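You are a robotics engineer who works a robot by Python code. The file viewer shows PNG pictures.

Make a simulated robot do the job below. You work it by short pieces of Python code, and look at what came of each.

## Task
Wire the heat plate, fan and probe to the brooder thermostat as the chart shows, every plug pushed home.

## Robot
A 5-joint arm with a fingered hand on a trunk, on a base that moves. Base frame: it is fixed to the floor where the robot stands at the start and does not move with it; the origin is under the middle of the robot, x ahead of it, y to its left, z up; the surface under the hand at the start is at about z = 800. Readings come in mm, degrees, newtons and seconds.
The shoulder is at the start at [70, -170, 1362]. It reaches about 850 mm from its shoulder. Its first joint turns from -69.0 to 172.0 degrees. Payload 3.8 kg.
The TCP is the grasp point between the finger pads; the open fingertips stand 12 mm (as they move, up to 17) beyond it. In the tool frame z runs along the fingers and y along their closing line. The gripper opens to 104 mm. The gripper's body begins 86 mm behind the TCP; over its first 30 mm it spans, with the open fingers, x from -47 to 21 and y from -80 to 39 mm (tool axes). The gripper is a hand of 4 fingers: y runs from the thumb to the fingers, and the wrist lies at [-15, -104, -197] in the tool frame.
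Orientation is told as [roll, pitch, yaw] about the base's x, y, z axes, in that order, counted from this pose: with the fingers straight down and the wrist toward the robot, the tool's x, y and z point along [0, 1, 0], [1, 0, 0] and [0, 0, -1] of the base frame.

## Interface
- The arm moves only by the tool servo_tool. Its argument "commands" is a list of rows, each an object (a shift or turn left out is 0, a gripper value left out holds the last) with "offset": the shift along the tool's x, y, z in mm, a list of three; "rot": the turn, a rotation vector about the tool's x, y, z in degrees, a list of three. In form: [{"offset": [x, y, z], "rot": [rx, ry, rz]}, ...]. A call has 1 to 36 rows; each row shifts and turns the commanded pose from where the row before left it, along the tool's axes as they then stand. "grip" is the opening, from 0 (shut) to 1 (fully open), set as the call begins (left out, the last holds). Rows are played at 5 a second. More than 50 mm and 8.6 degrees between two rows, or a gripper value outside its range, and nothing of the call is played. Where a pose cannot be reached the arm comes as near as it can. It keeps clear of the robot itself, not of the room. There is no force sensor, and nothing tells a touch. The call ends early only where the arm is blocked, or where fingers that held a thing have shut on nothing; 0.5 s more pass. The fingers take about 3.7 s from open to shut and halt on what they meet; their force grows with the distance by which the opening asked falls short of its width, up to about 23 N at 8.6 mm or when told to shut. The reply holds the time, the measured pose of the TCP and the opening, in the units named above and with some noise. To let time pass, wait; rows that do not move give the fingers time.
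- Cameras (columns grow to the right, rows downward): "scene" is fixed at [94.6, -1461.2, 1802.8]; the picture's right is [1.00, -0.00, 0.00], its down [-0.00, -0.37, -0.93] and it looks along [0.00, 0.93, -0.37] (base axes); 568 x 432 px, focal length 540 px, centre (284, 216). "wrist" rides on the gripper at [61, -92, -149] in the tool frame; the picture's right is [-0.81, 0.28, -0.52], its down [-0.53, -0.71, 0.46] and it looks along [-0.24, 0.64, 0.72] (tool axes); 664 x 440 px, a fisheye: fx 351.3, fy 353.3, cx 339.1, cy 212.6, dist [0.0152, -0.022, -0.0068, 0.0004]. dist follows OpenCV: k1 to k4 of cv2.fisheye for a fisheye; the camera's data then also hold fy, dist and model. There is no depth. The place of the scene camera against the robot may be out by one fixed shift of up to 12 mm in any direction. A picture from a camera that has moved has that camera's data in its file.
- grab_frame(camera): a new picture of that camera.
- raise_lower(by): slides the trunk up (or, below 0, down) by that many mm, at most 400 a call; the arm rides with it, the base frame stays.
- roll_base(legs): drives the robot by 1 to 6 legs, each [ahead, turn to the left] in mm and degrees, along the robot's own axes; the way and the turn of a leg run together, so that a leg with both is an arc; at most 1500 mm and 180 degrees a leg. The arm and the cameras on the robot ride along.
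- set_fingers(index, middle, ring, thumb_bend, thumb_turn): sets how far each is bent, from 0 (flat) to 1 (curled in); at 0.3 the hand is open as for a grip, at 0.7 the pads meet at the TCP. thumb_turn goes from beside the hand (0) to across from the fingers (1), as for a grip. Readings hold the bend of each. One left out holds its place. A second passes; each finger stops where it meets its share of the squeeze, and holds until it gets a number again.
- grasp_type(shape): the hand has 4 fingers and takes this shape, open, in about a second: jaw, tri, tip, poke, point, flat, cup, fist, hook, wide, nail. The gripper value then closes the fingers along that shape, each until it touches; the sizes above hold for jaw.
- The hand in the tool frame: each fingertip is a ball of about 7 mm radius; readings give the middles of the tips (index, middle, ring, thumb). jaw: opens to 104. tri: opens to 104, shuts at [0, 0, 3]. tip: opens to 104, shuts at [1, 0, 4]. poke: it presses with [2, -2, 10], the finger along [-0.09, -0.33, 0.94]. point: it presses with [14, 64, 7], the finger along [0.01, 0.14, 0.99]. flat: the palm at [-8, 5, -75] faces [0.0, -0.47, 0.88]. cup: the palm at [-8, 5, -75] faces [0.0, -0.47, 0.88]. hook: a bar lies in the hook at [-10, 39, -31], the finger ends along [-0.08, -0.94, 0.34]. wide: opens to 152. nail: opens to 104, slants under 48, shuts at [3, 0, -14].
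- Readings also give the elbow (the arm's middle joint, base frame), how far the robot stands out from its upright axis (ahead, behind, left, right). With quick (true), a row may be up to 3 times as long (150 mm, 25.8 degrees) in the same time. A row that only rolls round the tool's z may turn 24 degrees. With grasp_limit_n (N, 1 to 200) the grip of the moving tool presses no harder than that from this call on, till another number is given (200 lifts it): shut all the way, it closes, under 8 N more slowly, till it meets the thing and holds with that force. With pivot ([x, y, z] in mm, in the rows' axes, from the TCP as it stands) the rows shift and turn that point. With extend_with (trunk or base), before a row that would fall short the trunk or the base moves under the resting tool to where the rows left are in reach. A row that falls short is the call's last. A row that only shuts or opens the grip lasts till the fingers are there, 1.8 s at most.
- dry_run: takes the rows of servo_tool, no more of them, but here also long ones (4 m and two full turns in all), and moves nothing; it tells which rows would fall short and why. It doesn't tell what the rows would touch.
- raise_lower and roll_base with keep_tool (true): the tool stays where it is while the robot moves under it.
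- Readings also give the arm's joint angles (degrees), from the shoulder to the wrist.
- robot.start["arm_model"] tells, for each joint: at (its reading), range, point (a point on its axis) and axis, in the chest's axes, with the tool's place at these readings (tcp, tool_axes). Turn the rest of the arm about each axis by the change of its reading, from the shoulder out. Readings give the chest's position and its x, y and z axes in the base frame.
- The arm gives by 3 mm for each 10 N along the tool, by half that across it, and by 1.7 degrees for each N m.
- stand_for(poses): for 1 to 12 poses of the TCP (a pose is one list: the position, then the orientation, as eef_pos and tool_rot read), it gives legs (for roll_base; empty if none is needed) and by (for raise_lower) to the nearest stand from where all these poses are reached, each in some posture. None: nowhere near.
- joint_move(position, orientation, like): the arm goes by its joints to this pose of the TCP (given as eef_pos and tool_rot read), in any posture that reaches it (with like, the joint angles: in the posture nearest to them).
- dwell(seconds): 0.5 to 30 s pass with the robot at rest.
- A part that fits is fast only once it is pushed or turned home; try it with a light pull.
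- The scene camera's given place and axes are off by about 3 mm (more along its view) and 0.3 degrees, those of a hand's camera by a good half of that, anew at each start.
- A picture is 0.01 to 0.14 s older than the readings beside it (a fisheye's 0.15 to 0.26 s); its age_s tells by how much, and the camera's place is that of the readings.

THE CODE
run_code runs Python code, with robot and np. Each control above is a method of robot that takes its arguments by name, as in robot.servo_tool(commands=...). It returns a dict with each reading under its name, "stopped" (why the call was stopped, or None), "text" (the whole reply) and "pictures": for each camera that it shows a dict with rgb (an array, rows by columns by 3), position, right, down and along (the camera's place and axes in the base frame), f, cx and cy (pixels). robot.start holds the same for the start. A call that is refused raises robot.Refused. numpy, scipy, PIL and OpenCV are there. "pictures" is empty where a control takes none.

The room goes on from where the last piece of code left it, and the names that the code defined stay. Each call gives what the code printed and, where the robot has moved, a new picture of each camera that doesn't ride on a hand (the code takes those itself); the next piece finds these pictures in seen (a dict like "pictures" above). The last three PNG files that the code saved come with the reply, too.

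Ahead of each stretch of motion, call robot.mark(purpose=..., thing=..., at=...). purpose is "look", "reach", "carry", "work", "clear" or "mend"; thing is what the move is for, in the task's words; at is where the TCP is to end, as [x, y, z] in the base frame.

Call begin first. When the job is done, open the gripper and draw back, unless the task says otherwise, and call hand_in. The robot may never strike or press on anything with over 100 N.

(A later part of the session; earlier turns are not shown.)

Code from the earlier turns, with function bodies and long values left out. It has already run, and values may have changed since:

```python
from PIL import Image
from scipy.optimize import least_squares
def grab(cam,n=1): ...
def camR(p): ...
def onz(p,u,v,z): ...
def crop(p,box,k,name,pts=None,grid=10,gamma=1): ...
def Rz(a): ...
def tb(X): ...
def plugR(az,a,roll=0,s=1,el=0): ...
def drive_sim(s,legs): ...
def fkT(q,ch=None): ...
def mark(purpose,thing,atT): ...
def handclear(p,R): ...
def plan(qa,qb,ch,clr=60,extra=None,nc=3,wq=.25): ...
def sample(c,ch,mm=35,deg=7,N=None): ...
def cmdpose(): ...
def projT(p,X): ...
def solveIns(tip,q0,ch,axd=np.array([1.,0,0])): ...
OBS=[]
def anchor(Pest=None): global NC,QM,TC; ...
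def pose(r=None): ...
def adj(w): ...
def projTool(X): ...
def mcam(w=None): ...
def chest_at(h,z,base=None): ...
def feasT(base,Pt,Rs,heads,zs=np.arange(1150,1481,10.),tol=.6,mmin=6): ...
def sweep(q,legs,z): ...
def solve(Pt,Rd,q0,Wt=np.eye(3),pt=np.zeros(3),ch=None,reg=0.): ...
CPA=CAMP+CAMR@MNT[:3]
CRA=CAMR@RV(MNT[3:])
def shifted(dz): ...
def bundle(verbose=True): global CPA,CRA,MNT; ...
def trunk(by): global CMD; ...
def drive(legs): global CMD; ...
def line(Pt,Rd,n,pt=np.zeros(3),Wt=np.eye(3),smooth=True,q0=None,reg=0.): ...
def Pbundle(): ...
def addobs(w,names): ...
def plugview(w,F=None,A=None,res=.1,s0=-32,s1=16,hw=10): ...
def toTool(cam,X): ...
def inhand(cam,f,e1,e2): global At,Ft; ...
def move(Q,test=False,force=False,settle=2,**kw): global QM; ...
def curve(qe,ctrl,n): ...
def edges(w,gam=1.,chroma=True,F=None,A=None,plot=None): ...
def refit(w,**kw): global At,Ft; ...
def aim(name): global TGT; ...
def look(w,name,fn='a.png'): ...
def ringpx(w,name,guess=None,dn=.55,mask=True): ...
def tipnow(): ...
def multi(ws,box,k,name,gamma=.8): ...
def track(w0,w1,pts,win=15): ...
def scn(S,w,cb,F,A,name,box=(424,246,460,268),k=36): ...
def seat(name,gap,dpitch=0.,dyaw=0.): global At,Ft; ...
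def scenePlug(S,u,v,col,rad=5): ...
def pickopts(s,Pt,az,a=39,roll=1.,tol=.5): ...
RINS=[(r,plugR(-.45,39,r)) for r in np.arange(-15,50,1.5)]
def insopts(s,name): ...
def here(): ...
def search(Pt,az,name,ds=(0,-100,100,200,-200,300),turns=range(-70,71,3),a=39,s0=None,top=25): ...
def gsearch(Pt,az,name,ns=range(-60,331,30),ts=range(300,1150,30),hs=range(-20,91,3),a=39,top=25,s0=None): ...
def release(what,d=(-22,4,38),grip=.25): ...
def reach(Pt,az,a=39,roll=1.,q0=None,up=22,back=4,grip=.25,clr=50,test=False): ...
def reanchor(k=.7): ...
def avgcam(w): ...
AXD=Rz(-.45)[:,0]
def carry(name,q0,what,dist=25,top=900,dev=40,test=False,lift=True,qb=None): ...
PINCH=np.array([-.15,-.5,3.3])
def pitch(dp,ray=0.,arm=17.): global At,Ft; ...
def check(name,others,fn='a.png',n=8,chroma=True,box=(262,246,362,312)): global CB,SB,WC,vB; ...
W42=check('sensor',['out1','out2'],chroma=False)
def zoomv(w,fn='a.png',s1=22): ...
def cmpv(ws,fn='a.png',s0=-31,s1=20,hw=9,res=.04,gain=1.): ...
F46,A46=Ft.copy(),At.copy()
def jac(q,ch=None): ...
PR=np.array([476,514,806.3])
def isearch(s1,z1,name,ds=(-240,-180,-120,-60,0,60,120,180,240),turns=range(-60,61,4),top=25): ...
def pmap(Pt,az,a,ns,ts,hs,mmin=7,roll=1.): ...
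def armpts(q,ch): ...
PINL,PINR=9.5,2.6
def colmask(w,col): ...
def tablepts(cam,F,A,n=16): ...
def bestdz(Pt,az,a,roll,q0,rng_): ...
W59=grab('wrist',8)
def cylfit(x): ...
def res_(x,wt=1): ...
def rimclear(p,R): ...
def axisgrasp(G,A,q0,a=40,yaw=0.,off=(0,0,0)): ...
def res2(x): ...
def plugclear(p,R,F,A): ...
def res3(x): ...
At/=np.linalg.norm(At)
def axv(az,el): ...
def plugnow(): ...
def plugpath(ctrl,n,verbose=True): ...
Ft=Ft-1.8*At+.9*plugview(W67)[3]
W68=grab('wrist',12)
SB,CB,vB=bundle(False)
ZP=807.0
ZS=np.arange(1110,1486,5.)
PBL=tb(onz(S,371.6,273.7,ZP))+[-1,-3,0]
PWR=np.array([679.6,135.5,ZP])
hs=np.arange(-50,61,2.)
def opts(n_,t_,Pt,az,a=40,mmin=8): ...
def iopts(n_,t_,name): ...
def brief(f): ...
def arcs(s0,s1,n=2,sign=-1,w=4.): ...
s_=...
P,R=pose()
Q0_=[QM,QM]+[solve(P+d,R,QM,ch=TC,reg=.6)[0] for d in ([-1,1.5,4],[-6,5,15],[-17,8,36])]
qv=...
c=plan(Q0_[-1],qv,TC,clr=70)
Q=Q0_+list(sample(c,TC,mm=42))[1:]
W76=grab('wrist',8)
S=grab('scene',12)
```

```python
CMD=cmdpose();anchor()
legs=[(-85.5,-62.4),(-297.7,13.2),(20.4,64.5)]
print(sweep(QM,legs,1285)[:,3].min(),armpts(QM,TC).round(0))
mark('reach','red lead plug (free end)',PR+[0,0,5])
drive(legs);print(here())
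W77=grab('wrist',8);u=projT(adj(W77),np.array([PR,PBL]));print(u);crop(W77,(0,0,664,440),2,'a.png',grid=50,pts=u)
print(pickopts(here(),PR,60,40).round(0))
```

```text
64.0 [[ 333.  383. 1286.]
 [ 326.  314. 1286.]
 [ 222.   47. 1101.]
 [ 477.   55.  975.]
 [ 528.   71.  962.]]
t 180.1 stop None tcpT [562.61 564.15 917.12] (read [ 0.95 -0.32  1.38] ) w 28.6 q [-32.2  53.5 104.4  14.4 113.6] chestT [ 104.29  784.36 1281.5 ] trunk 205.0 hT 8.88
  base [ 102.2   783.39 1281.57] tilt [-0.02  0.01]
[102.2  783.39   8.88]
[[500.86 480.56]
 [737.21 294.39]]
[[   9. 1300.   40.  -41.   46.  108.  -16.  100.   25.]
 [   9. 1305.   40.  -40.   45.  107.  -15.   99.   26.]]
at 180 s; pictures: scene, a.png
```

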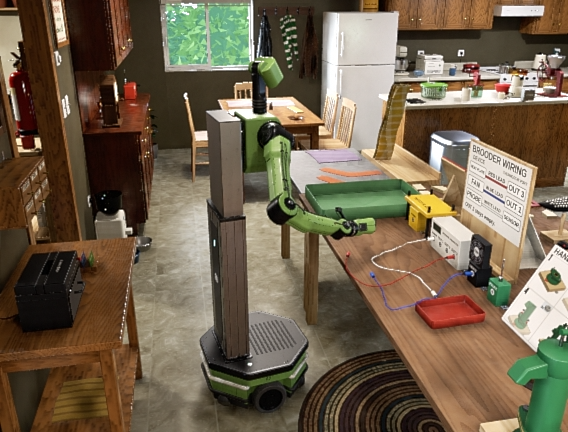

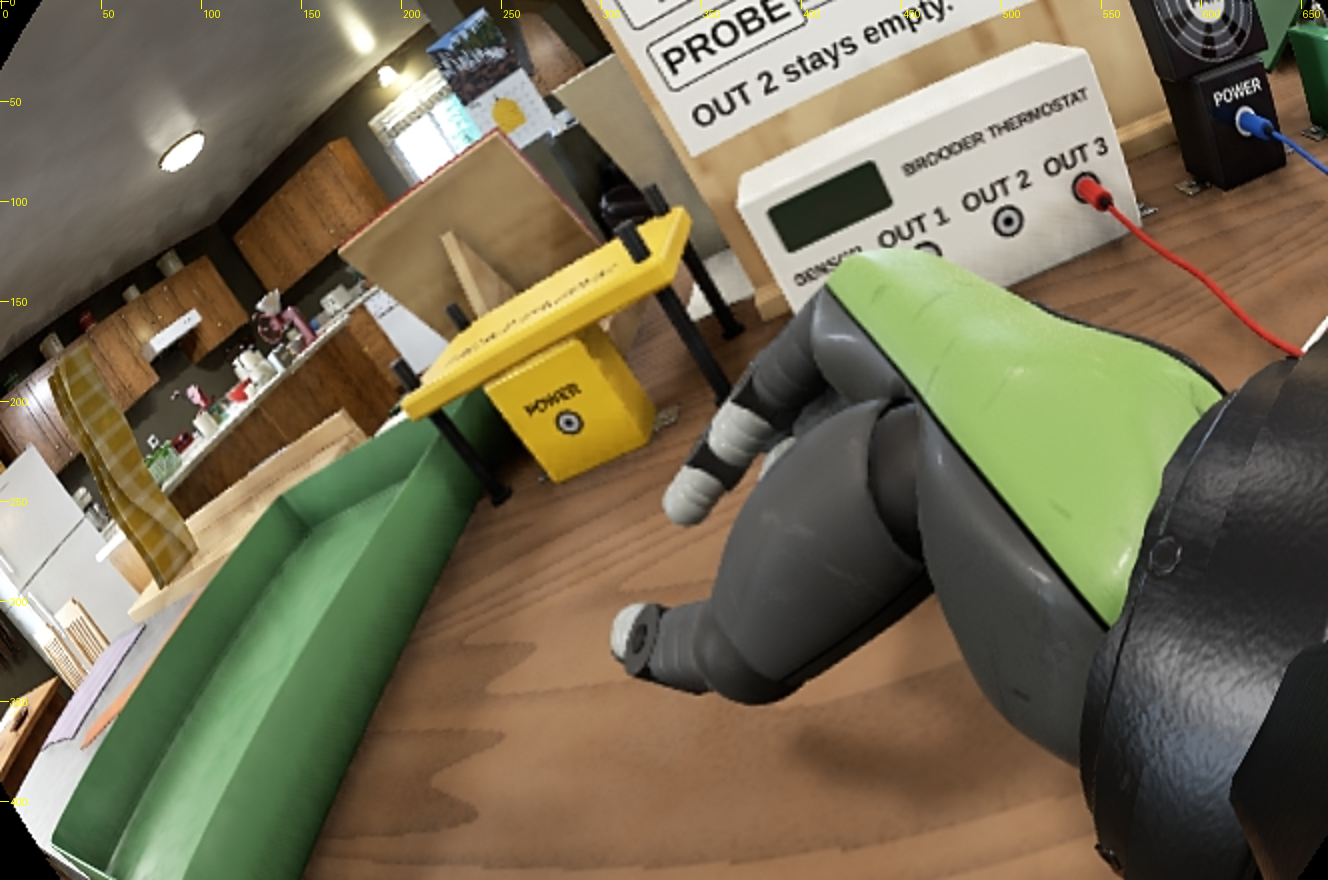

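```python
addobs(W77,['heat','out2']);SB,CB,vB=bundle(True)
for az in (55,60,65): bestdz(PR,az,40,1.5,[-41,46,108,-16,100],range(-60,100,4))
reach(PR-3*Rz(60)[:,0],60,a=40,roll=1.5,q0=[-41,46,108,-16,100],up=26,test=True)
```

```text
{'heat': [283.9, 211.0], 'out2': [503.7, 110.3]}
cost 130.6 z 845.6 slope deg 0.38 mount [-0.87 -0.05 -0.65 -0.11  0.04 -0.03] last cam shift [ 0.02 -4.05  0.3 ] [0.59 0.47 0.34]
{'out3': [856.0, 332.7, 845.6], 'out2': [856.4, 392.7, 845.6], 'out1': [856.8, 452.7, 845.6], 'sensor': [857.2, 512.8, 845.6], 'heat': [860.0, 733.7, 845.4], 'fan': [854.9, 187.8, 846.2], 'probe': [854.0, 47.7, 846.4]}
(np.float64(0.049214926196976705), 88, array([-35.8 ,  33.08,  95.66,  -9.35,  90.29]), array([0.02, 0.03, 0.03]))
(np.float64(0.11606643093767063), 44, array([-40.73,  41.99, 104.06, -11.44,  96.09]), array([-0.04, -0.09, -0.07]))
(np.float64(0.19721471658737968), 16, array([-44.12,  50.21, 107.94, -10.31, 100.92]), array([0.05, 0.16, 0.11]))
grasp q [-47.12  57.68 113.75 -18.37 111.26] rot err [0.63 5.52 2.31]
[[562.0, 563.0, 917.0, 86.0], [545.0, 553.0, 892.0, 66.0], [526.0, 542.0, 880.0, 61.0], [494.0, 520.0, 857.0, 42.0], [473.0, 506.0, 836.0, 21.0]]
  offset model [-0.24 -0.14  0.22 -0.   -0.   -0.  ] rest [-0.28 -1.93  3.28 -0.1  -0.05 -0.03]
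DRY: every row is in reach
at 180 s; pictures: scene
```

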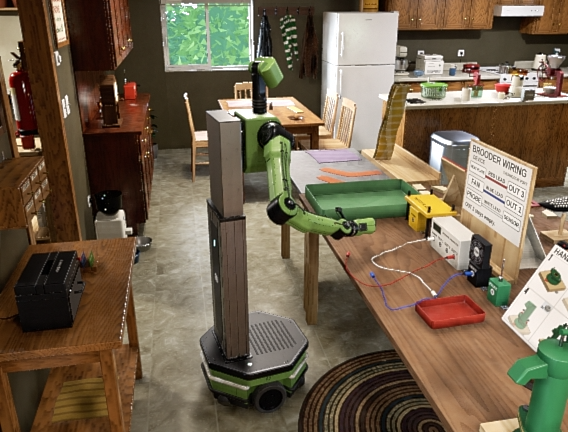

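```python
OBS.pop();SB,CB,vB=bundle(False)
trunk(44)
reach(PR-3*Rz(60)[:,0],60,a=40,roll=1.5,q0=[-41,42,104,-11,96],up=24,grip=.26)
W78=grab('wrist',8);cam=avgcam(W78);crop(W78,(260,220,420,360),6,'a.png',pts=tablepts(cam,PR+14*Rz(60)[:,0],Rz(60)[:,0]))
crop(W78,(0,0,664,440),2,'b.png',grid=50)
```

```text
cost 111.4 z 844.65 slope deg 0.36 mount [-1.06 -0.08  0.6  -0.17 -0.   -0.05] last cam shift [-1.04 -0.86 -0.65] [0.26 0.29 0.29]
t 181.3 stop None tcpT [562.63 563.81 962.04] (read [ 0.52 -0.   -0.04] ) w 28.6 q [-32.3  53.3 104.3  14.5 113.3] chestT [ 103.07  782.87 1327.6 ] trunk 161.0 hT 8.87
grasp q [-41.16  42.78 103.83 -10.91  96.85] rot err [0.06 0.14 0.11]
[[559.0, 562.0, 956.0, 125.0], [536.0, 547.0, 916.0, 91.0], [506.0, 528.0, 879.0, 61.0], [478.0, 509.0, 841.0, 25.0]]
  offset model [ 0.01  0.01 -0.01  0.    0.    0.  ] rest [-0.34 -1.9   3.31  0.09  0.03  0.12]
t 184.1 stop None tcpT [471.43 503.95 832.62] (read [1.42 0.54 0.68] ) w 28.6 q [-44.6  50.6 107.  -10.6 103.3] chestT [ 103.17  782.85 1327.6 ] trunk 161.0 hT 8.87
  tilt [-0.    0.02] tips [-0.8, 20.7, 4.7] [0.2, -21.1, 3.1] []
  minus want: cam [-0.75 -1.92 -0.98] eef [ 0.67 -1.38 -0.3 ] fk [-0.19 -1.9   0.13] rot [0.22 0.05 0.12] dq [-0.16  0.47 -0.43  0.82  0.49]
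at 184 s; pictures: scene, a.png, b.png
```

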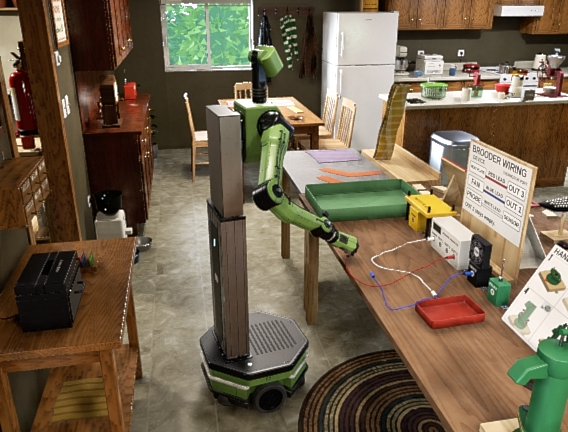

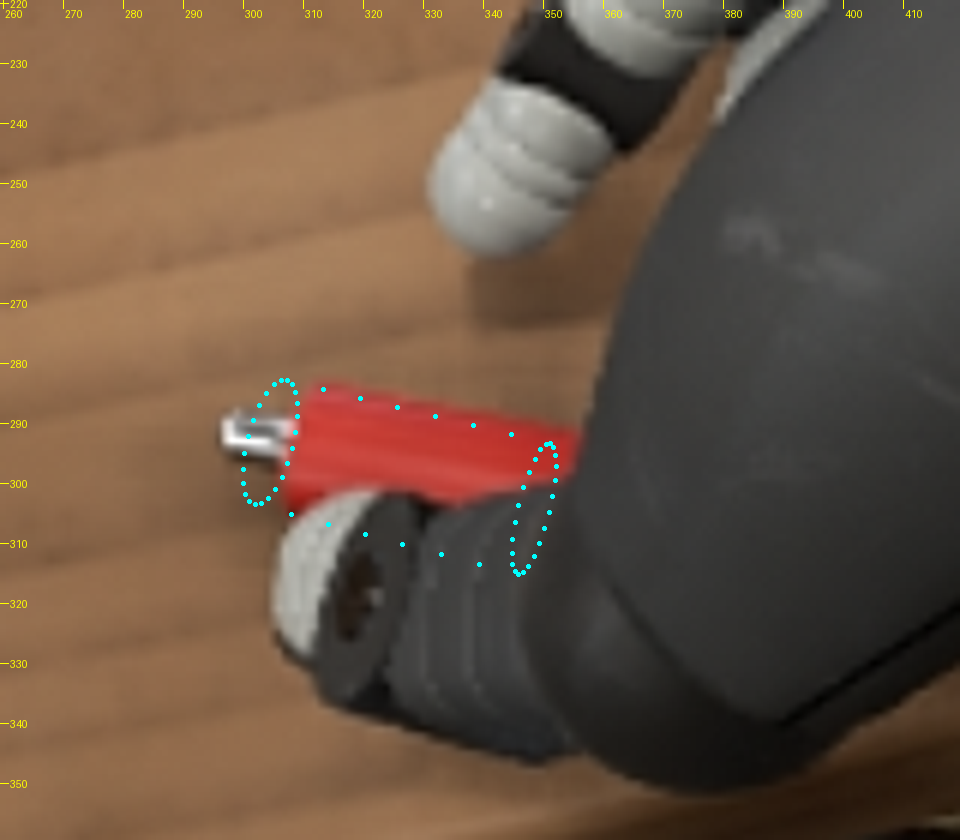

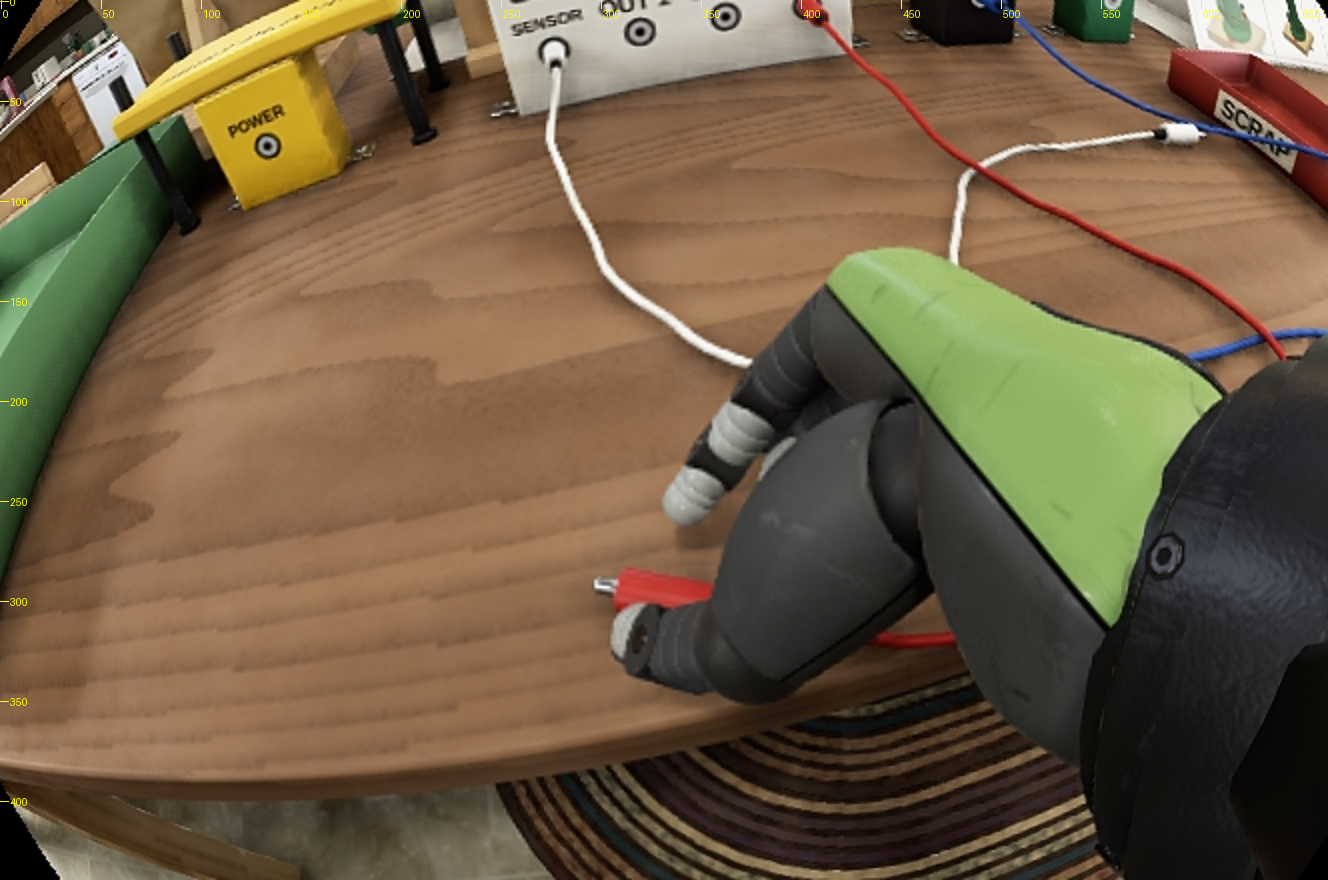

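```python
reanchor()
cam=mcam(W78);inhand(cam,(311,293.5),(313,283),(355,291.5))
def toTable(cam,X): return tb(cam['position']+camR(cam)@(CRA.T@(X-CPA)))
Fm=toTable(cam,Ft);A_=toTable(cam,Ft+At)-Fm;az=np.degrees(np.arctan2(A_[1],A_[0]));print(Fm,az)
Pt=Fm-17.5*A_;Pt[2]=806.4
Q=line(Pt,plugR(az,40,1.),5,pt=PINCH,Wt=np.diag([2,1,.5])@Rz(-az));print(fkT(Q[-1],TC)[1])
cmpv([W78],hw=13,s1=14)
```

```text
Ft [-0.84  2.09 33.25] At [76.86  1.69 63.95] az 62.1 nearest to pinch [-15.19   1.77  21.31] front ahead 18.7
[481.97 522.88 807.  ] 62.08857238941748
  end q [-41.21  43.24 102.25  -8.47  96.26] pos err [-0. -0.  0.] rot err [-0.02 -0.07 -0.87]
[[ 0.38  0.88  0.3 ]
 [ 0.67 -0.48  0.57]
 [ 0.64 -0.02 -0.77]]
at 184 s; pictures: a.png
```

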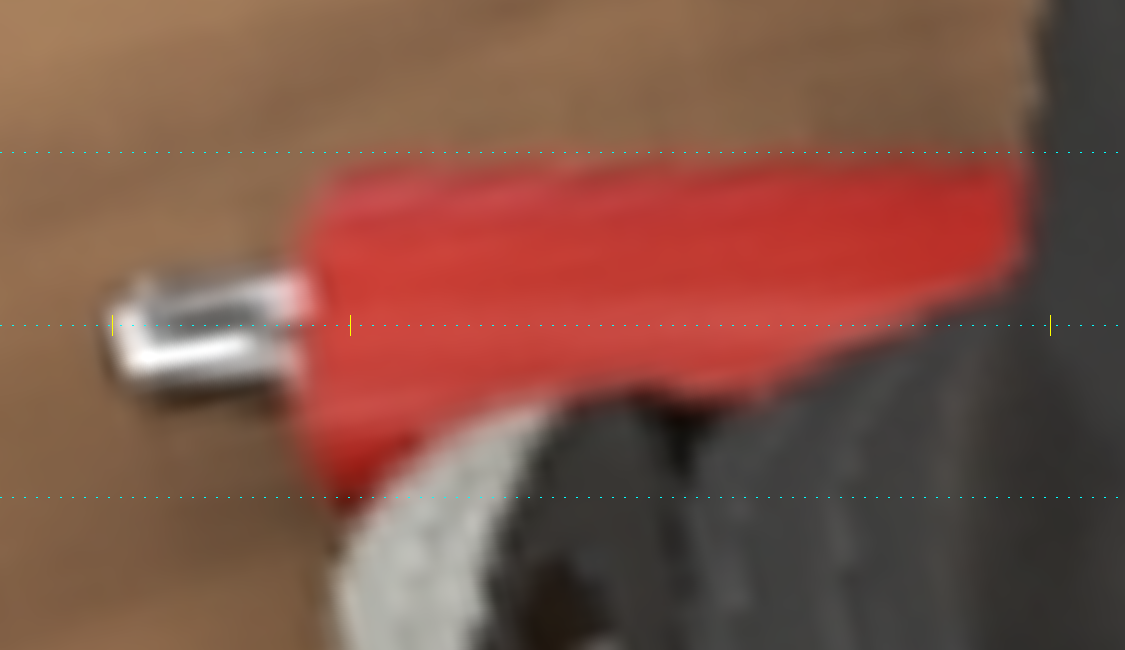

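```python
move(Q)
W79=grab('wrist',8);cam=avgcam(W79);crop(W79,(260,220,420,360),6,'a.png',pts=np.vstack([tablepts(cam,Fm,A_),projTool(PINCH)]))
print(track(W78,W79,[(320,318),(343,250),(355,232)]))
```

```text
offset model [-0.06 -0.03  0.05 -0.   -0.   -0.  ] rest [-0.21 -0.29  2.96 -0.15 -0.03 -0.03]
t 185.5 stop None tcpT [474.62 505.08 811.48] (read [1.41 1.01 0.22] ) w 29.0 q [-41.1  43.4 102.9  -9.2  96.1] chestT [ 102.98  784.93 1326.4 ] trunk 161.0 hT 8.86
  tilt [ 0.04 -0.  ] tips [-0.8, 20.7, 4.7] [1.0, -21.4, 3.1] []
  minus want: cam [ 1.33 -0.31  2.46] eef [2.73 0.7  2.68] fk [2.14 1.71 2.58] rot [-0.28 -0.03  0.04] dq [ 0.11  0.16  0.65 -0.73 -0.16]
[[-0.699999988079071, -0.699999988079071], [-1.0, -0.5], [-0.30000001192092896, 0.0]]
at 186 s; pictures: scene, a.png
```

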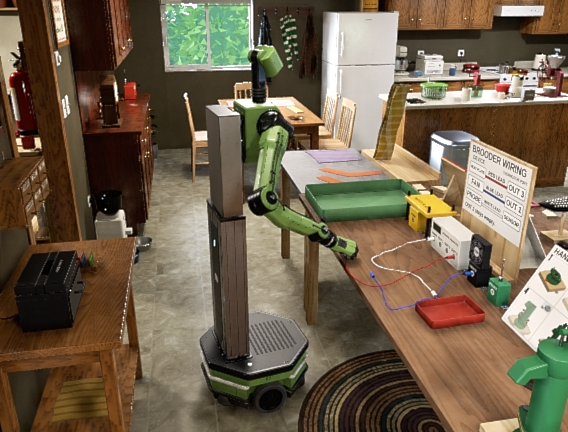

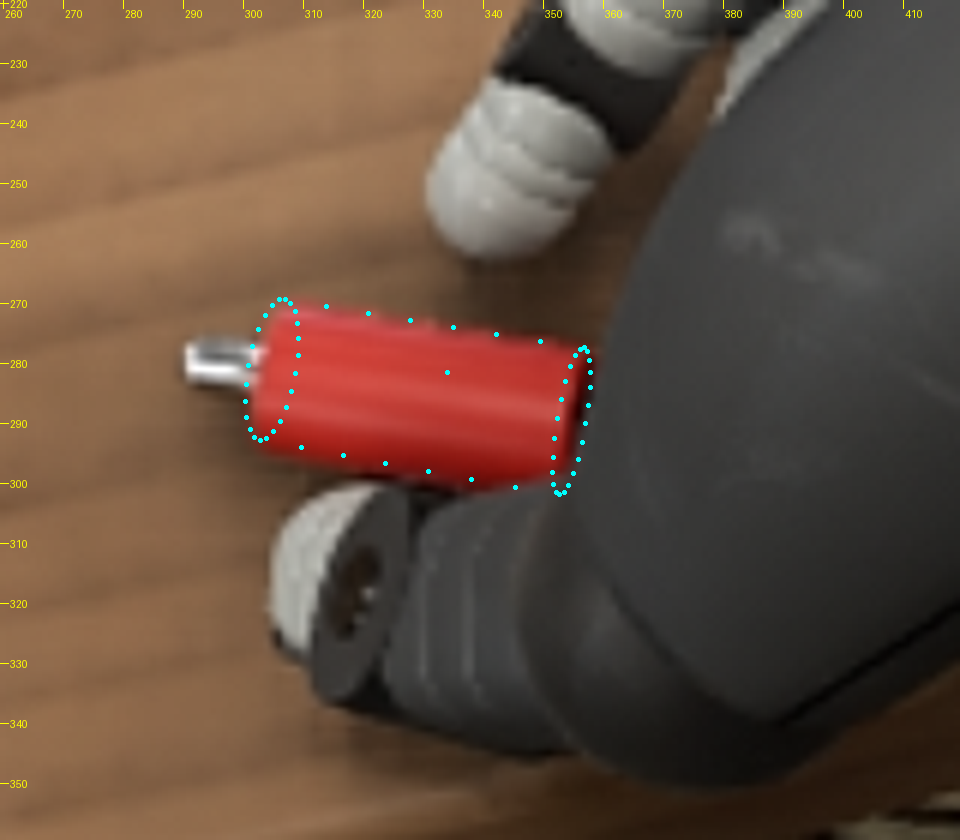

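```python
inhand(avgcam(W79),(305.5,282.3),(308,270),(355,277));refit(W79);refit(W79);print(Ft,At,(Ft-PINCH)@At,Ft+At*((PINCH-Ft)@At))
F79,A79=Ft.copy(),At.copy()
P,R=pose();q=solve(P+[0,0,-.8],R,QM,ch=TC,reg=.5)[0]
move([q]*5,grip=0,grasp_limit_n=9,settle=0)
W80=grab('wrist',8);cmpv([W79,W80,W59],hw=12,s1=14);edges(W80)
```

```text
Ft [10.73 -3.1  14.96] At [76.78 -3.1  64.  ] az 63.0 nearest to pinch [-1.48 -2.6   4.79] front ahead 15.9
vc -0.05 r 6.89 rear top-front top 0.28 | s0 0.00 slope 1.3 angle 15.8 model 18.8 apex -0.35 rms 0.11
vc 0.01 r 6.84 rear top-front top -0.09 | s0 0.36 slope 0.7 angle 15.6 model 18.7 apex -0.00 rms 0.10
[10.49 -3.01 14.71] [ 0.77 -0.02  0.64] 15.521880422596835 [-1.48 -2.66  4.83]
  offset model [-0.08 -0.03  0.07 -0.   -0.   -0.  ] rest [-0.2  -0.28  2.85 -0.15 -0.03 -0.03]
t 187.0 stop None tcpT [478.9  506.99 811.4 ] (read [ 0.01 -0.25  0.5 ] ) w 11.6 q [-40.6  43.  102.6  -9.   95.7] chestT [ 103.35  785.26 1326.2 ] trunk 161.0 hT 8.87
  tilt [ 0.01 -0.02] tips [0.3, 12.5, 4.5] [1.1, -11.3, 1.2] []
  minus want: cam [5.61 1.59 3.18] eef [5.62 1.34 3.68] fk [4.96 2.37 3.38] rot [-0.29 -0.52  0.27] dq [ 0.51 -0.03  0.49 -0.55 -0.39]
vc 0.02 r 8.29 rear top-front top -0.71 | s0 2.41 slope 10.1 angle -15.4 model 18.7 apex -1.65 rms 0.73
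at 187 s; pictures: scene, a.png
```

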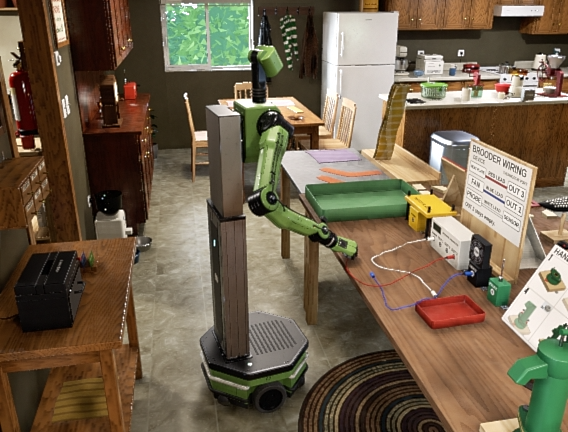

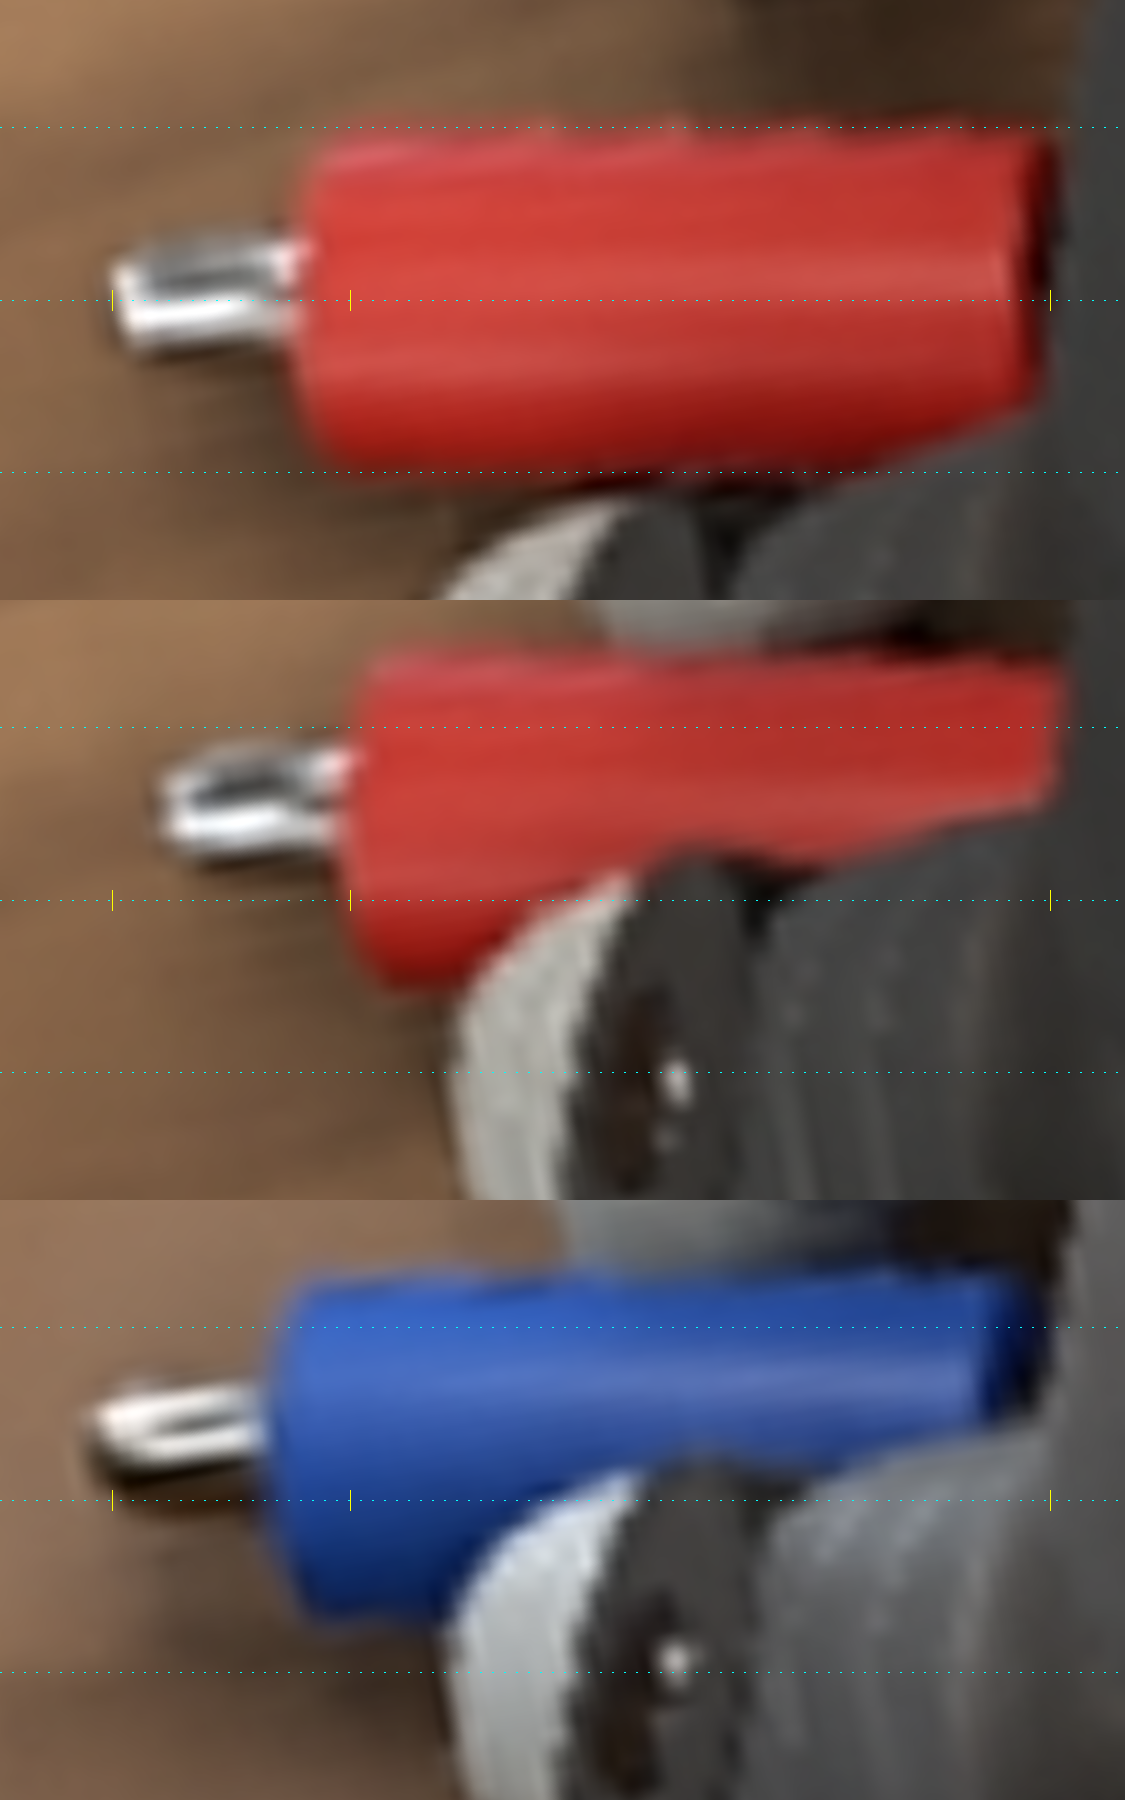

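```python
Ft=F79+np.array([0,3.6,0])-1.4*At;refit(W80);refit(W80);print(Ft,At,(Ft-PINCH)@At,Ft+At*((PINCH-Ft)@At));F80,A80=Ft.copy(),At.copy()
def smin(q):
    J=jac(np.array(q,float),TC);J[3:]*=3;return np.linalg.svd(J)[1][-1].round(2)
print('failed at',smin([-32,54,104,14,114]),smin([-38,61,100,24,116]),'now',smin(QM),'fan',smin([7,12,101,-78,107]))
for dz in (0,-40,-80): print(dz,solveIns(SB['heat']-22*AXD,[38,3,50,-55,127],shifted(dz),AXD),solveIns(SB['heat']+22*AXD,[38,3,50,-55,127],shifted(dz),AXD)[0])
G=SB['heat']-(22+PINL+17)*AXD
Q=plugpath([(500,525,900,52,-5),(590,520,1050,35,-5),(680,610,1050,20,0)],14);print([smin(q) for q in Q])
```

```text
vc -0.66 r 6.29 rear top-front top 0.55 | s0 0.11 slope 3.4 angle 19.9 model 18.2 apex 0.30 rms 0.07
vc -0.05 r 6.30 rear top-front top 0.02 | s0 -0.18 slope 2.7 angle 19.5 model 18.2 apex -0.04 rms 0.06
[ 9.91  1.36 13.66] [0.78 0.   0.63] 14.331201873397081 [-1.27  1.33  4.7 ]
failed at 1.5 1.65 now 1.41 fan 1.88
0 (array([ 30.86,   1.07,  59.4 , -59.97, 125.79]), np.float64(48.14762018011995), np.float64(7.688058452991187e-26)) [ 42.67   1.5   38.06 -50.52 125.24]
-40 (array([ 30.63,   1.12,  67.85, -68.2 , 125.76]), np.float64(48.081423754233036), np.float64(4.3004892007700214e-26)) [ 40.52   1.57  50.32 -60.64 125.24]
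-80 (array([ 31.48,   1.18,  74.5 , -75.72, 125.71]), np.float64(48.01993707100938), np.float64(1.1987673408293054e-25)) [ 40.35   1.64  58.69 -68.85 125.19]
[476. 506. 812.  60.   1.] [-42.  45. 105. -12.  98.] 0.0 clear 1.0 elbow z 1127.0 step 9.0 1.4
[482. 509. 829.  59.  -0.] [-43.  48. 109. -18. 103.] 0.0 clear 18.0 elbow z 1139.0 step 18.0 2.6
[492. 513. 855.  56.  -1.] [-43.  53. 116. -27. 110.] 0.0 clear 44.0 elbow z 1158.0 step 29.0 3.5
[505. 517. 883.  53.  -2.] [-43.  58. 122. -35. 117.] 0.0 clear 72.0 elbow z 1174.0 step 30.0 3.2
[519. 521. 910.  50.  -3.] [-41.  60. 127. -44. 120.] 0.0 clear 100.0 elbow z 1181.0 step 31.0 3.4
[535. 526. 937.  46.  -3.] [-37.  59. 131. -53. 119.] 0.0 clear 127.0 elbow z 1168.0 step 32.0 4.4
[553. 531. 963.  43.  -4.] [-30.  53. 134. -63. 113.] 0.0 clear 153.0 elbow z 1136.0 step 32.0 4.8
[572. 538. 987.  39.  -4.] [-22.  46. 137. -73. 105.] 0.0 clear 176.0 elbow z 1097.0 step 31.0 4.1
[ 592.  547. 1008.   35.   -3.] [-12.  39. 137. -82.  98.] 0.0 clear 197.0 elbow z 1062.0 step 31.0 3.8
[ 614.  558. 1025.   31.   -3.] [ -3.  32. 136. -91.  94.] 0.0 clear 215.0 elbow z 1038.0 step 30.0 4.9
[ 635.  572. 1038.   28.   -2.] [  5.  26. 133. -98.  92.] 0.0 clear 224.0 elbow z 1027.0 step 29.0 6.4
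[ 658.  589. 1047.   24.   -1.] [  12.   22.  128. -103.   94.] 0.0 clear 206.0 elbow z 1026.0 step 29.0 7.3
[ 673.  603. 1050.   21.   -0.] [  16.   19.  125. -105.   96.] 0.0 clear 194.0 elbow z 1027.0 step 20.0 5.2
[ 680.  610. 1050.   20.    0.] [  18.   17.  123. -106.   97.] 0.0 clear 187.0 elbow z 1028.0 step 10.0 2.6
[np.float64(1.42), np.float64(1.42), np.float64(1.29), np.float64(1.07), np.float64(0.88), np.float64(0.76), np.float64(0.75), np.float64(0.84), np.float64(1.0), np.float64(1.21), np.float64(1.41), np.float64(1.6), np.float64(1.7), np.float64(1.75)]
at 187 s; pictures: none, as the robot has not moved
```

```python
Ft=Ft+.6*plugview(W80)[3];F80=Ft.copy()
q=solveIns(SB['heat']-22*AXD,[31,1,59,-60,126],TC)[0]
mark('carry','red lead plug to the heat plate',fkT(q,TC)[0])
P,R=pose()
move([solve(P+d,R,QM,ch=TC,reg=.5)[0] for d in ([3,1,4],[5,2,10],[7,4,19])],settle=0)
move([solve(P+[9,6,26],R,QM,ch=TC,reg=.5)[0]],grip=0,grasp_limit_n=13,settle=2)
W81=grab('wrist',8);cmpv([W80,W81],hw=12,s1=14);edges(W81)
```

```text
offset model [-0.08 -0.03  0.07 -0.   -0.   -0.  ] rest [-0.2  -0.28  2.85 -0.15 -0.03 -0.03]
t 188.2 stop None tcpT [480.86 509.54 828.18] (read [ 0.06 -0.96  0.62] ) w 9.9 q [-42.2  46.9 106.1 -10.9  99.3] chestT [ 102.82  784.66 1326.5 ] trunk 161.0 hT 8.86
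  tilt [0.   0.01] tips [0.3, 12.5, 4.5] [0.5, -11.4, 2.9] []
  minus want: cam [0.56 0.14 0.97] eef [ 0.62 -0.82  1.59] fk [0.26 1.63 1.95] rot [-0.18  0.39 -0.15] dq [-0.12  0.22  0.91 -1.25  0.17]
  offset model [-0.06 -0.03  0.06 -0.   -0.   -0.  ] rest [-0.2  -0.27  2.82 -0.15 -0.03 -0.03]
t 189.2 stop None tcpT [483.51 510.31 835.8 ] (read [ 0.05  0.29 -0.1 ] ) w 10.0 q [-42.5  48.3 107.2 -11.7 100.7] chestT [ 103.1  784.5 1326.5] trunk 161.0 hT 8.87
  tilt [-0.01  0.02] tips [0.3, 12.5, 4.5] [0.5, -11.4, 2.9] []
  minus want: cam [ 1.22 -1.09  1.59] eef [ 1.27 -0.8   1.49] fk [0.81 0.45 1.25] rot [-0.36  0.01  0.18] dq [ 0.01  0.2   0.36 -0.48 -0.08]
vc -0.03 r 6.30 rear top-front top -0.12 | s0 -0.35 slope 1.4 angle 19.1 model 18.2 apex -0.26 rms 0.08
at 189 s; pictures: scene, a.png
```

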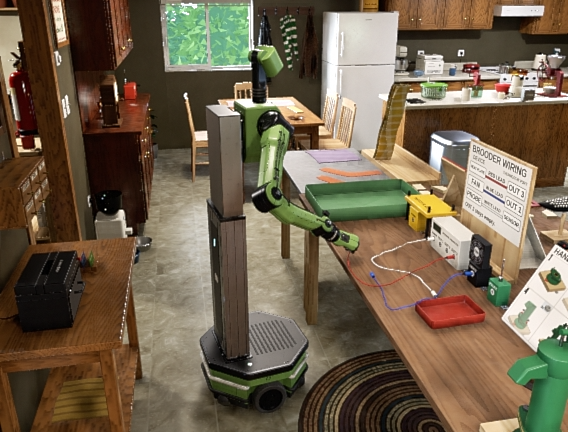

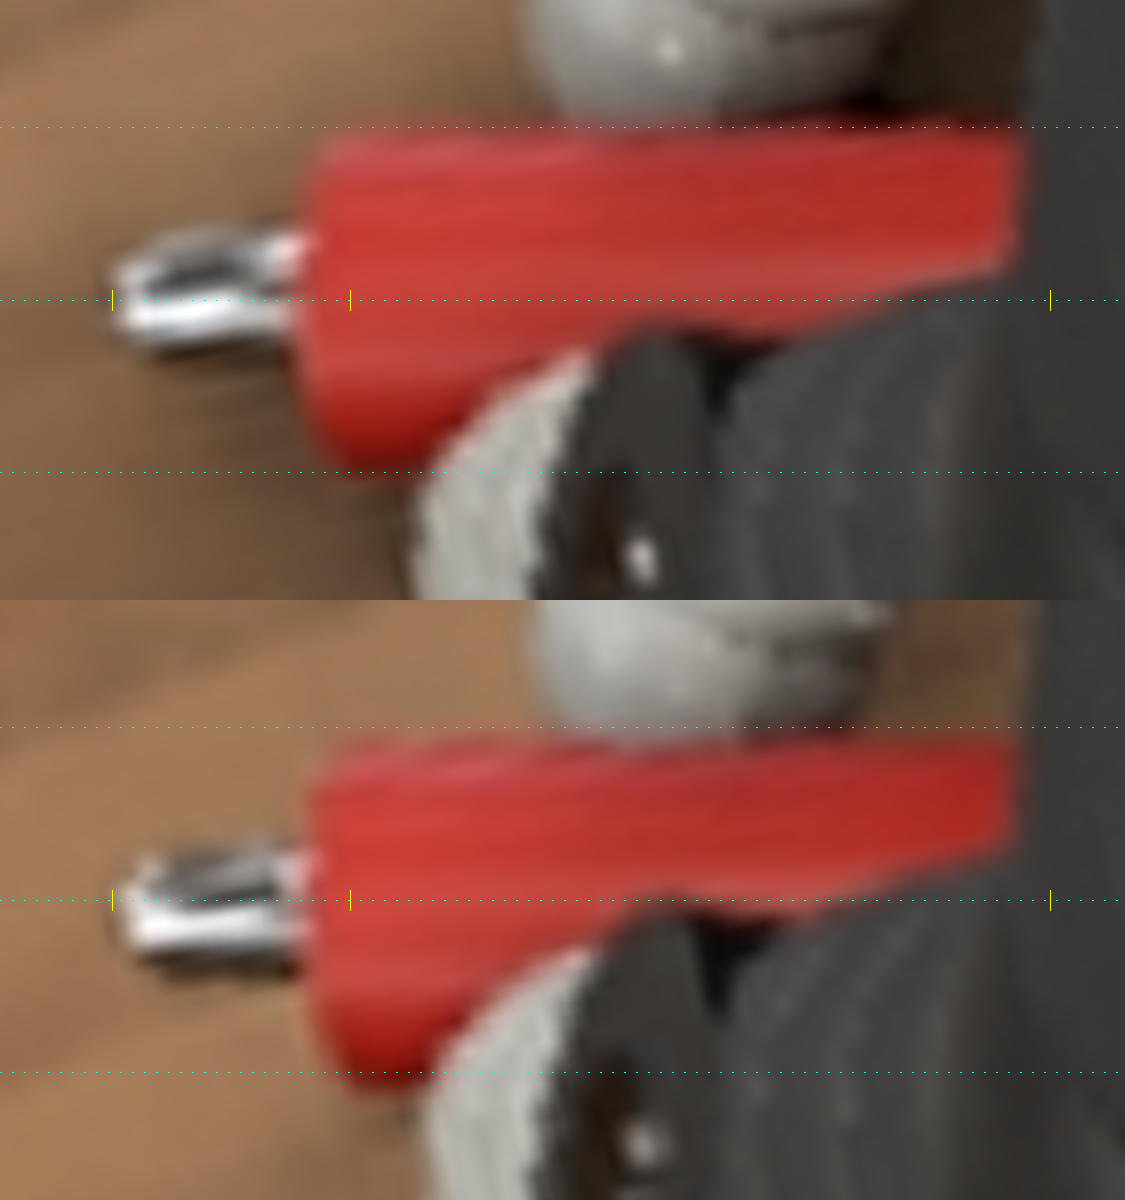

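```python
def fitview(w,F,A,chroma=True):
    global Ft,At
    F0,A0=Ft.copy(),At.copy();Ft,At=np.array(F,float),np.array(A,float)
    for i in range(3): refit(w,chroma=chroma)
    cmpv([w],'t.png',hw=12,s1=14,res=.06);im=np.array(Image.open('t.png'));Ft,At=F0,A0;return im
ims=[fitview(OBS[11][0],[11.5,-2,16],[.77,-.08,.63]),fitview(OBS[16][0],[10,-2,15],[.78,-.08,.62]),fitview(W42,F46,A46,False),fitview(W68,[11.8,-2.6,16],[.77,0,.64])]
Image.fromarray(np.vstack([np.hstack(ims[:2]),np.hstack(ims[2:])])).save('a.png')
import os;os.remove('t.png')
```

```text
vc -0.65 r 6.77 rear top-front top 0.44 | s0 0.84 slope 1.7 angle 21.7 model 17.2 apex 1.36 rms 0.06
vc 0.04 r 6.75 rear top-front top -0.21 | s0 -0.45 slope 0.5 angle 21.3 model 17.6 apex -0.04 rms 0.07
vc 0.04 r 6.78 rear top-front top 0.06 | s0 -0.37 slope 0.9 angle 20.9 model 17.6 apex 0.00 rms 0.06
vc -0.67 r 6.96 rear top-front top 0.24 | s0 1.24 slope 0.3 angle 16.6 model 16.0 apex 1.31 rms 0.05
vc -0.05 r 6.96 rear top-front top 0.02 | s0 -0.01 slope -0.2 angle 16.3 model 16.4 apex -0.02 rms 0.06
vc 0.08 r 6.96 rear top-front top -0.17 | s0 0.01 slope -0.4 angle 16.3 model 16.4 apex -0.00 rms 0.05
vc -0.19 r 7.05 rear top-front top -0.14 | s0 -0.03 slope -0.6 angle 19.0 model 16.4 apex 0.26 rms 0.07
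vc -0.00 r 7.05 rear top-front top 0.13 | s0 -0.26 slope -0.3 angle 18.5 model 16.5 apex -0.03 rms 0.08
vc 0.01 r 7.07 rear top-front top -0.04 | s0 -0.29 slope -0.4 angle 19.0 model 16.5 apex 0.01 rms 0.07
vc -0.09 r 6.98 rear top-front top -0.36 | s0 -0.45 slope -1.4 angle 21.8 model 20.1 apex -0.26 rms 0.07
vc 0.01 r 6.98 rear top-front top 0.03 | s0 -0.19 slope -0.7 angle 21.7 model 20.0 apex 0.01 rms 0.07
vc -0.01 r 6.98 rear top-front top -0.04 | s0 -0.22 slope -0.8 angle 22.0 model 20.0 apex 0.01 rms 0.07
at 189 s; pictures: a.png
```

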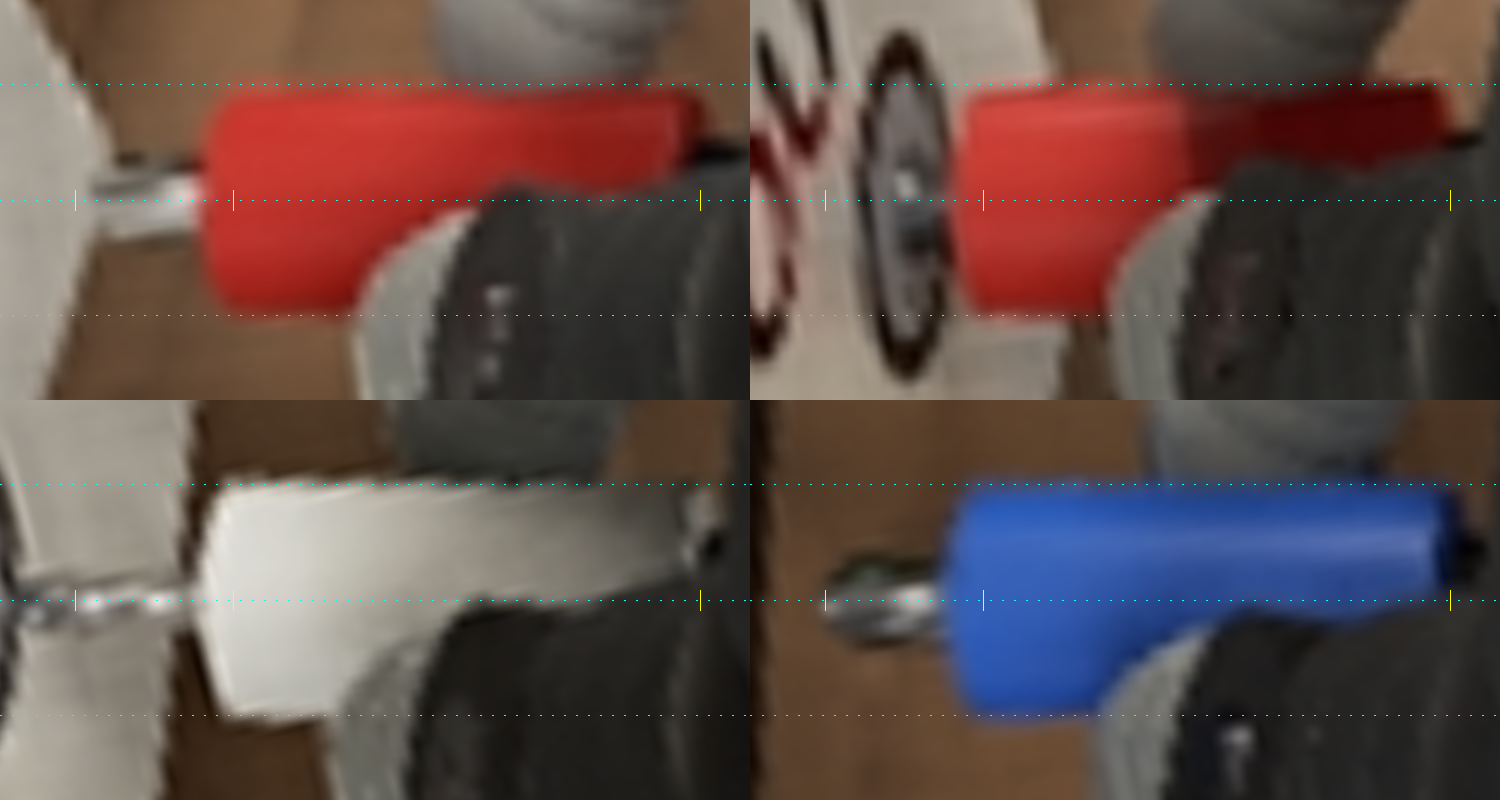

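```python
Ft=Ft+.6*plugview(W81)[3]-.25*At;pitch(0,.7)
Q=plugpath([(520,530,900,48,0),(620,530,1020,30,5),(695,620,1015,17,8)],13);print([smin(q) for q in Q])
move(Q,settle=1)
W82=grab('wrist',8);cmpv([W81,W82],hw=12,s1=14);edges(W82)
S=grab('scene',12);crop(S,(320,170,520,330),6,'c.png')
```

```text
[486. 512. 835.  61.   2.] [-43.  49. 109. -14. 103.] 0.0 clear 24.0 elbow z 1144.0 step 8.0 1.7
[494. 516. 849.  58.   1.] [-42.  51. 112. -20. 108.] 0.0 clear 38.0 elbow z 1151.0 step 17.0 3.1
[509. 520. 871.  54.   1.] [-42.  54. 117. -28. 114.] 0.0 clear 59.0 elbow z 1158.0 step 27.0 4.4
[525. 524. 894.  50.   2.] [-39.  55. 122. -36. 118.] 0.0 clear 82.0 elbow z 1158.0 step 29.0 4.3
[544. 529. 917.  46.   2.] [-35.  54. 125. -45. 118.] 0.0 clear 105.0 elbow z 1146.0 step 30.0 4.6
[564. 535. 940.  41.   3.] [-30.  49. 128. -53. 115.] 0.0 clear 128.0 elbow z 1120.0 step 31.0 4.8
[585. 543. 961.  37.   3.] [-23.  43. 130. -62. 111.] 0.0 clear 149.0 elbow z 1088.0 step 31.0 4.5
[607. 552. 979.  33.   4.] [-15.  37. 131. -71. 107.] 0.0 clear 166.0 elbow z 1058.0 step 30.0 4.4
[630. 564. 995.  29.   5.] [ -7.  31. 130. -78. 104.] 0.0 clear 180.0 elbow z 1036.0 step 30.0 4.8
[ 652.  579. 1006.   25.    6.] [  0.  26. 127. -84. 103.] 0.0 clear 189.0 elbow z 1022.0 step 29.0 5.7
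[ 674.  598. 1013.   21.    7.] [  6.  21. 124. -88. 103.] 0.0 clear 178.0 elbow z 1016.0 step 29.0 6.4
[ 688.  612. 1015.   18.    8.] [ 10.  18. 121. -90. 105.] 0.0 clear 166.0 elbow z 1014.0 step 20.0 4.5
[ 695.  620. 1015.   17.    8.] [ 11.  17. 120. -90. 106.] 0.0 clear 159.0 elbow z 1014.0 step 10.0 2.3
[np.float64(1.43), np.float64(1.4), np.float64(1.25), np.float64(1.09), np.float64(0.98), np.float64(0.95), np.float64(0.99), np.float64(1.11), np.float64(1.25), np.float64(1.41), np.float64(1.55), np.float64(1.63), np.float64(1.67)]
  offset model [-0.06 -0.03  0.05 -0.   -0.   -0.  ] rest [-0.19 -0.27  2.81 -0.15 -0.03 -0.03]
t 192.2 stop None tcpT [ 696.48  617.45 1020.87] (read [1.28 0.73 0.03] ) w 9.7 q [ 11.6  16.4 119.4 -90.2 105.3] chestT [ 103.04  784.72 1326.5 ] trunk 161.0 hT 8.87
  tilt [-0.    0.01] tips [-0.2, 12.9, 3.8] [1.2, -9.3, 2.3] []
  minus want: cam [ 1.07 -1.16  0.33] eef [ 2.34 -0.43  0.36] fk [1.28 0.54 0.25] rot [-0.21  0.17  0.21] dq [ 0.36 -0.13 -0.29 -0.2  -0.38]
vc -0.77 r 6.63 rear top-front top 0.09 | s0 -0.05 slope 0.3 angle 16.9 model 18.2 apex -0.19 rms 0.07
at 192 s; pictures: scene, a.png, c.png
```

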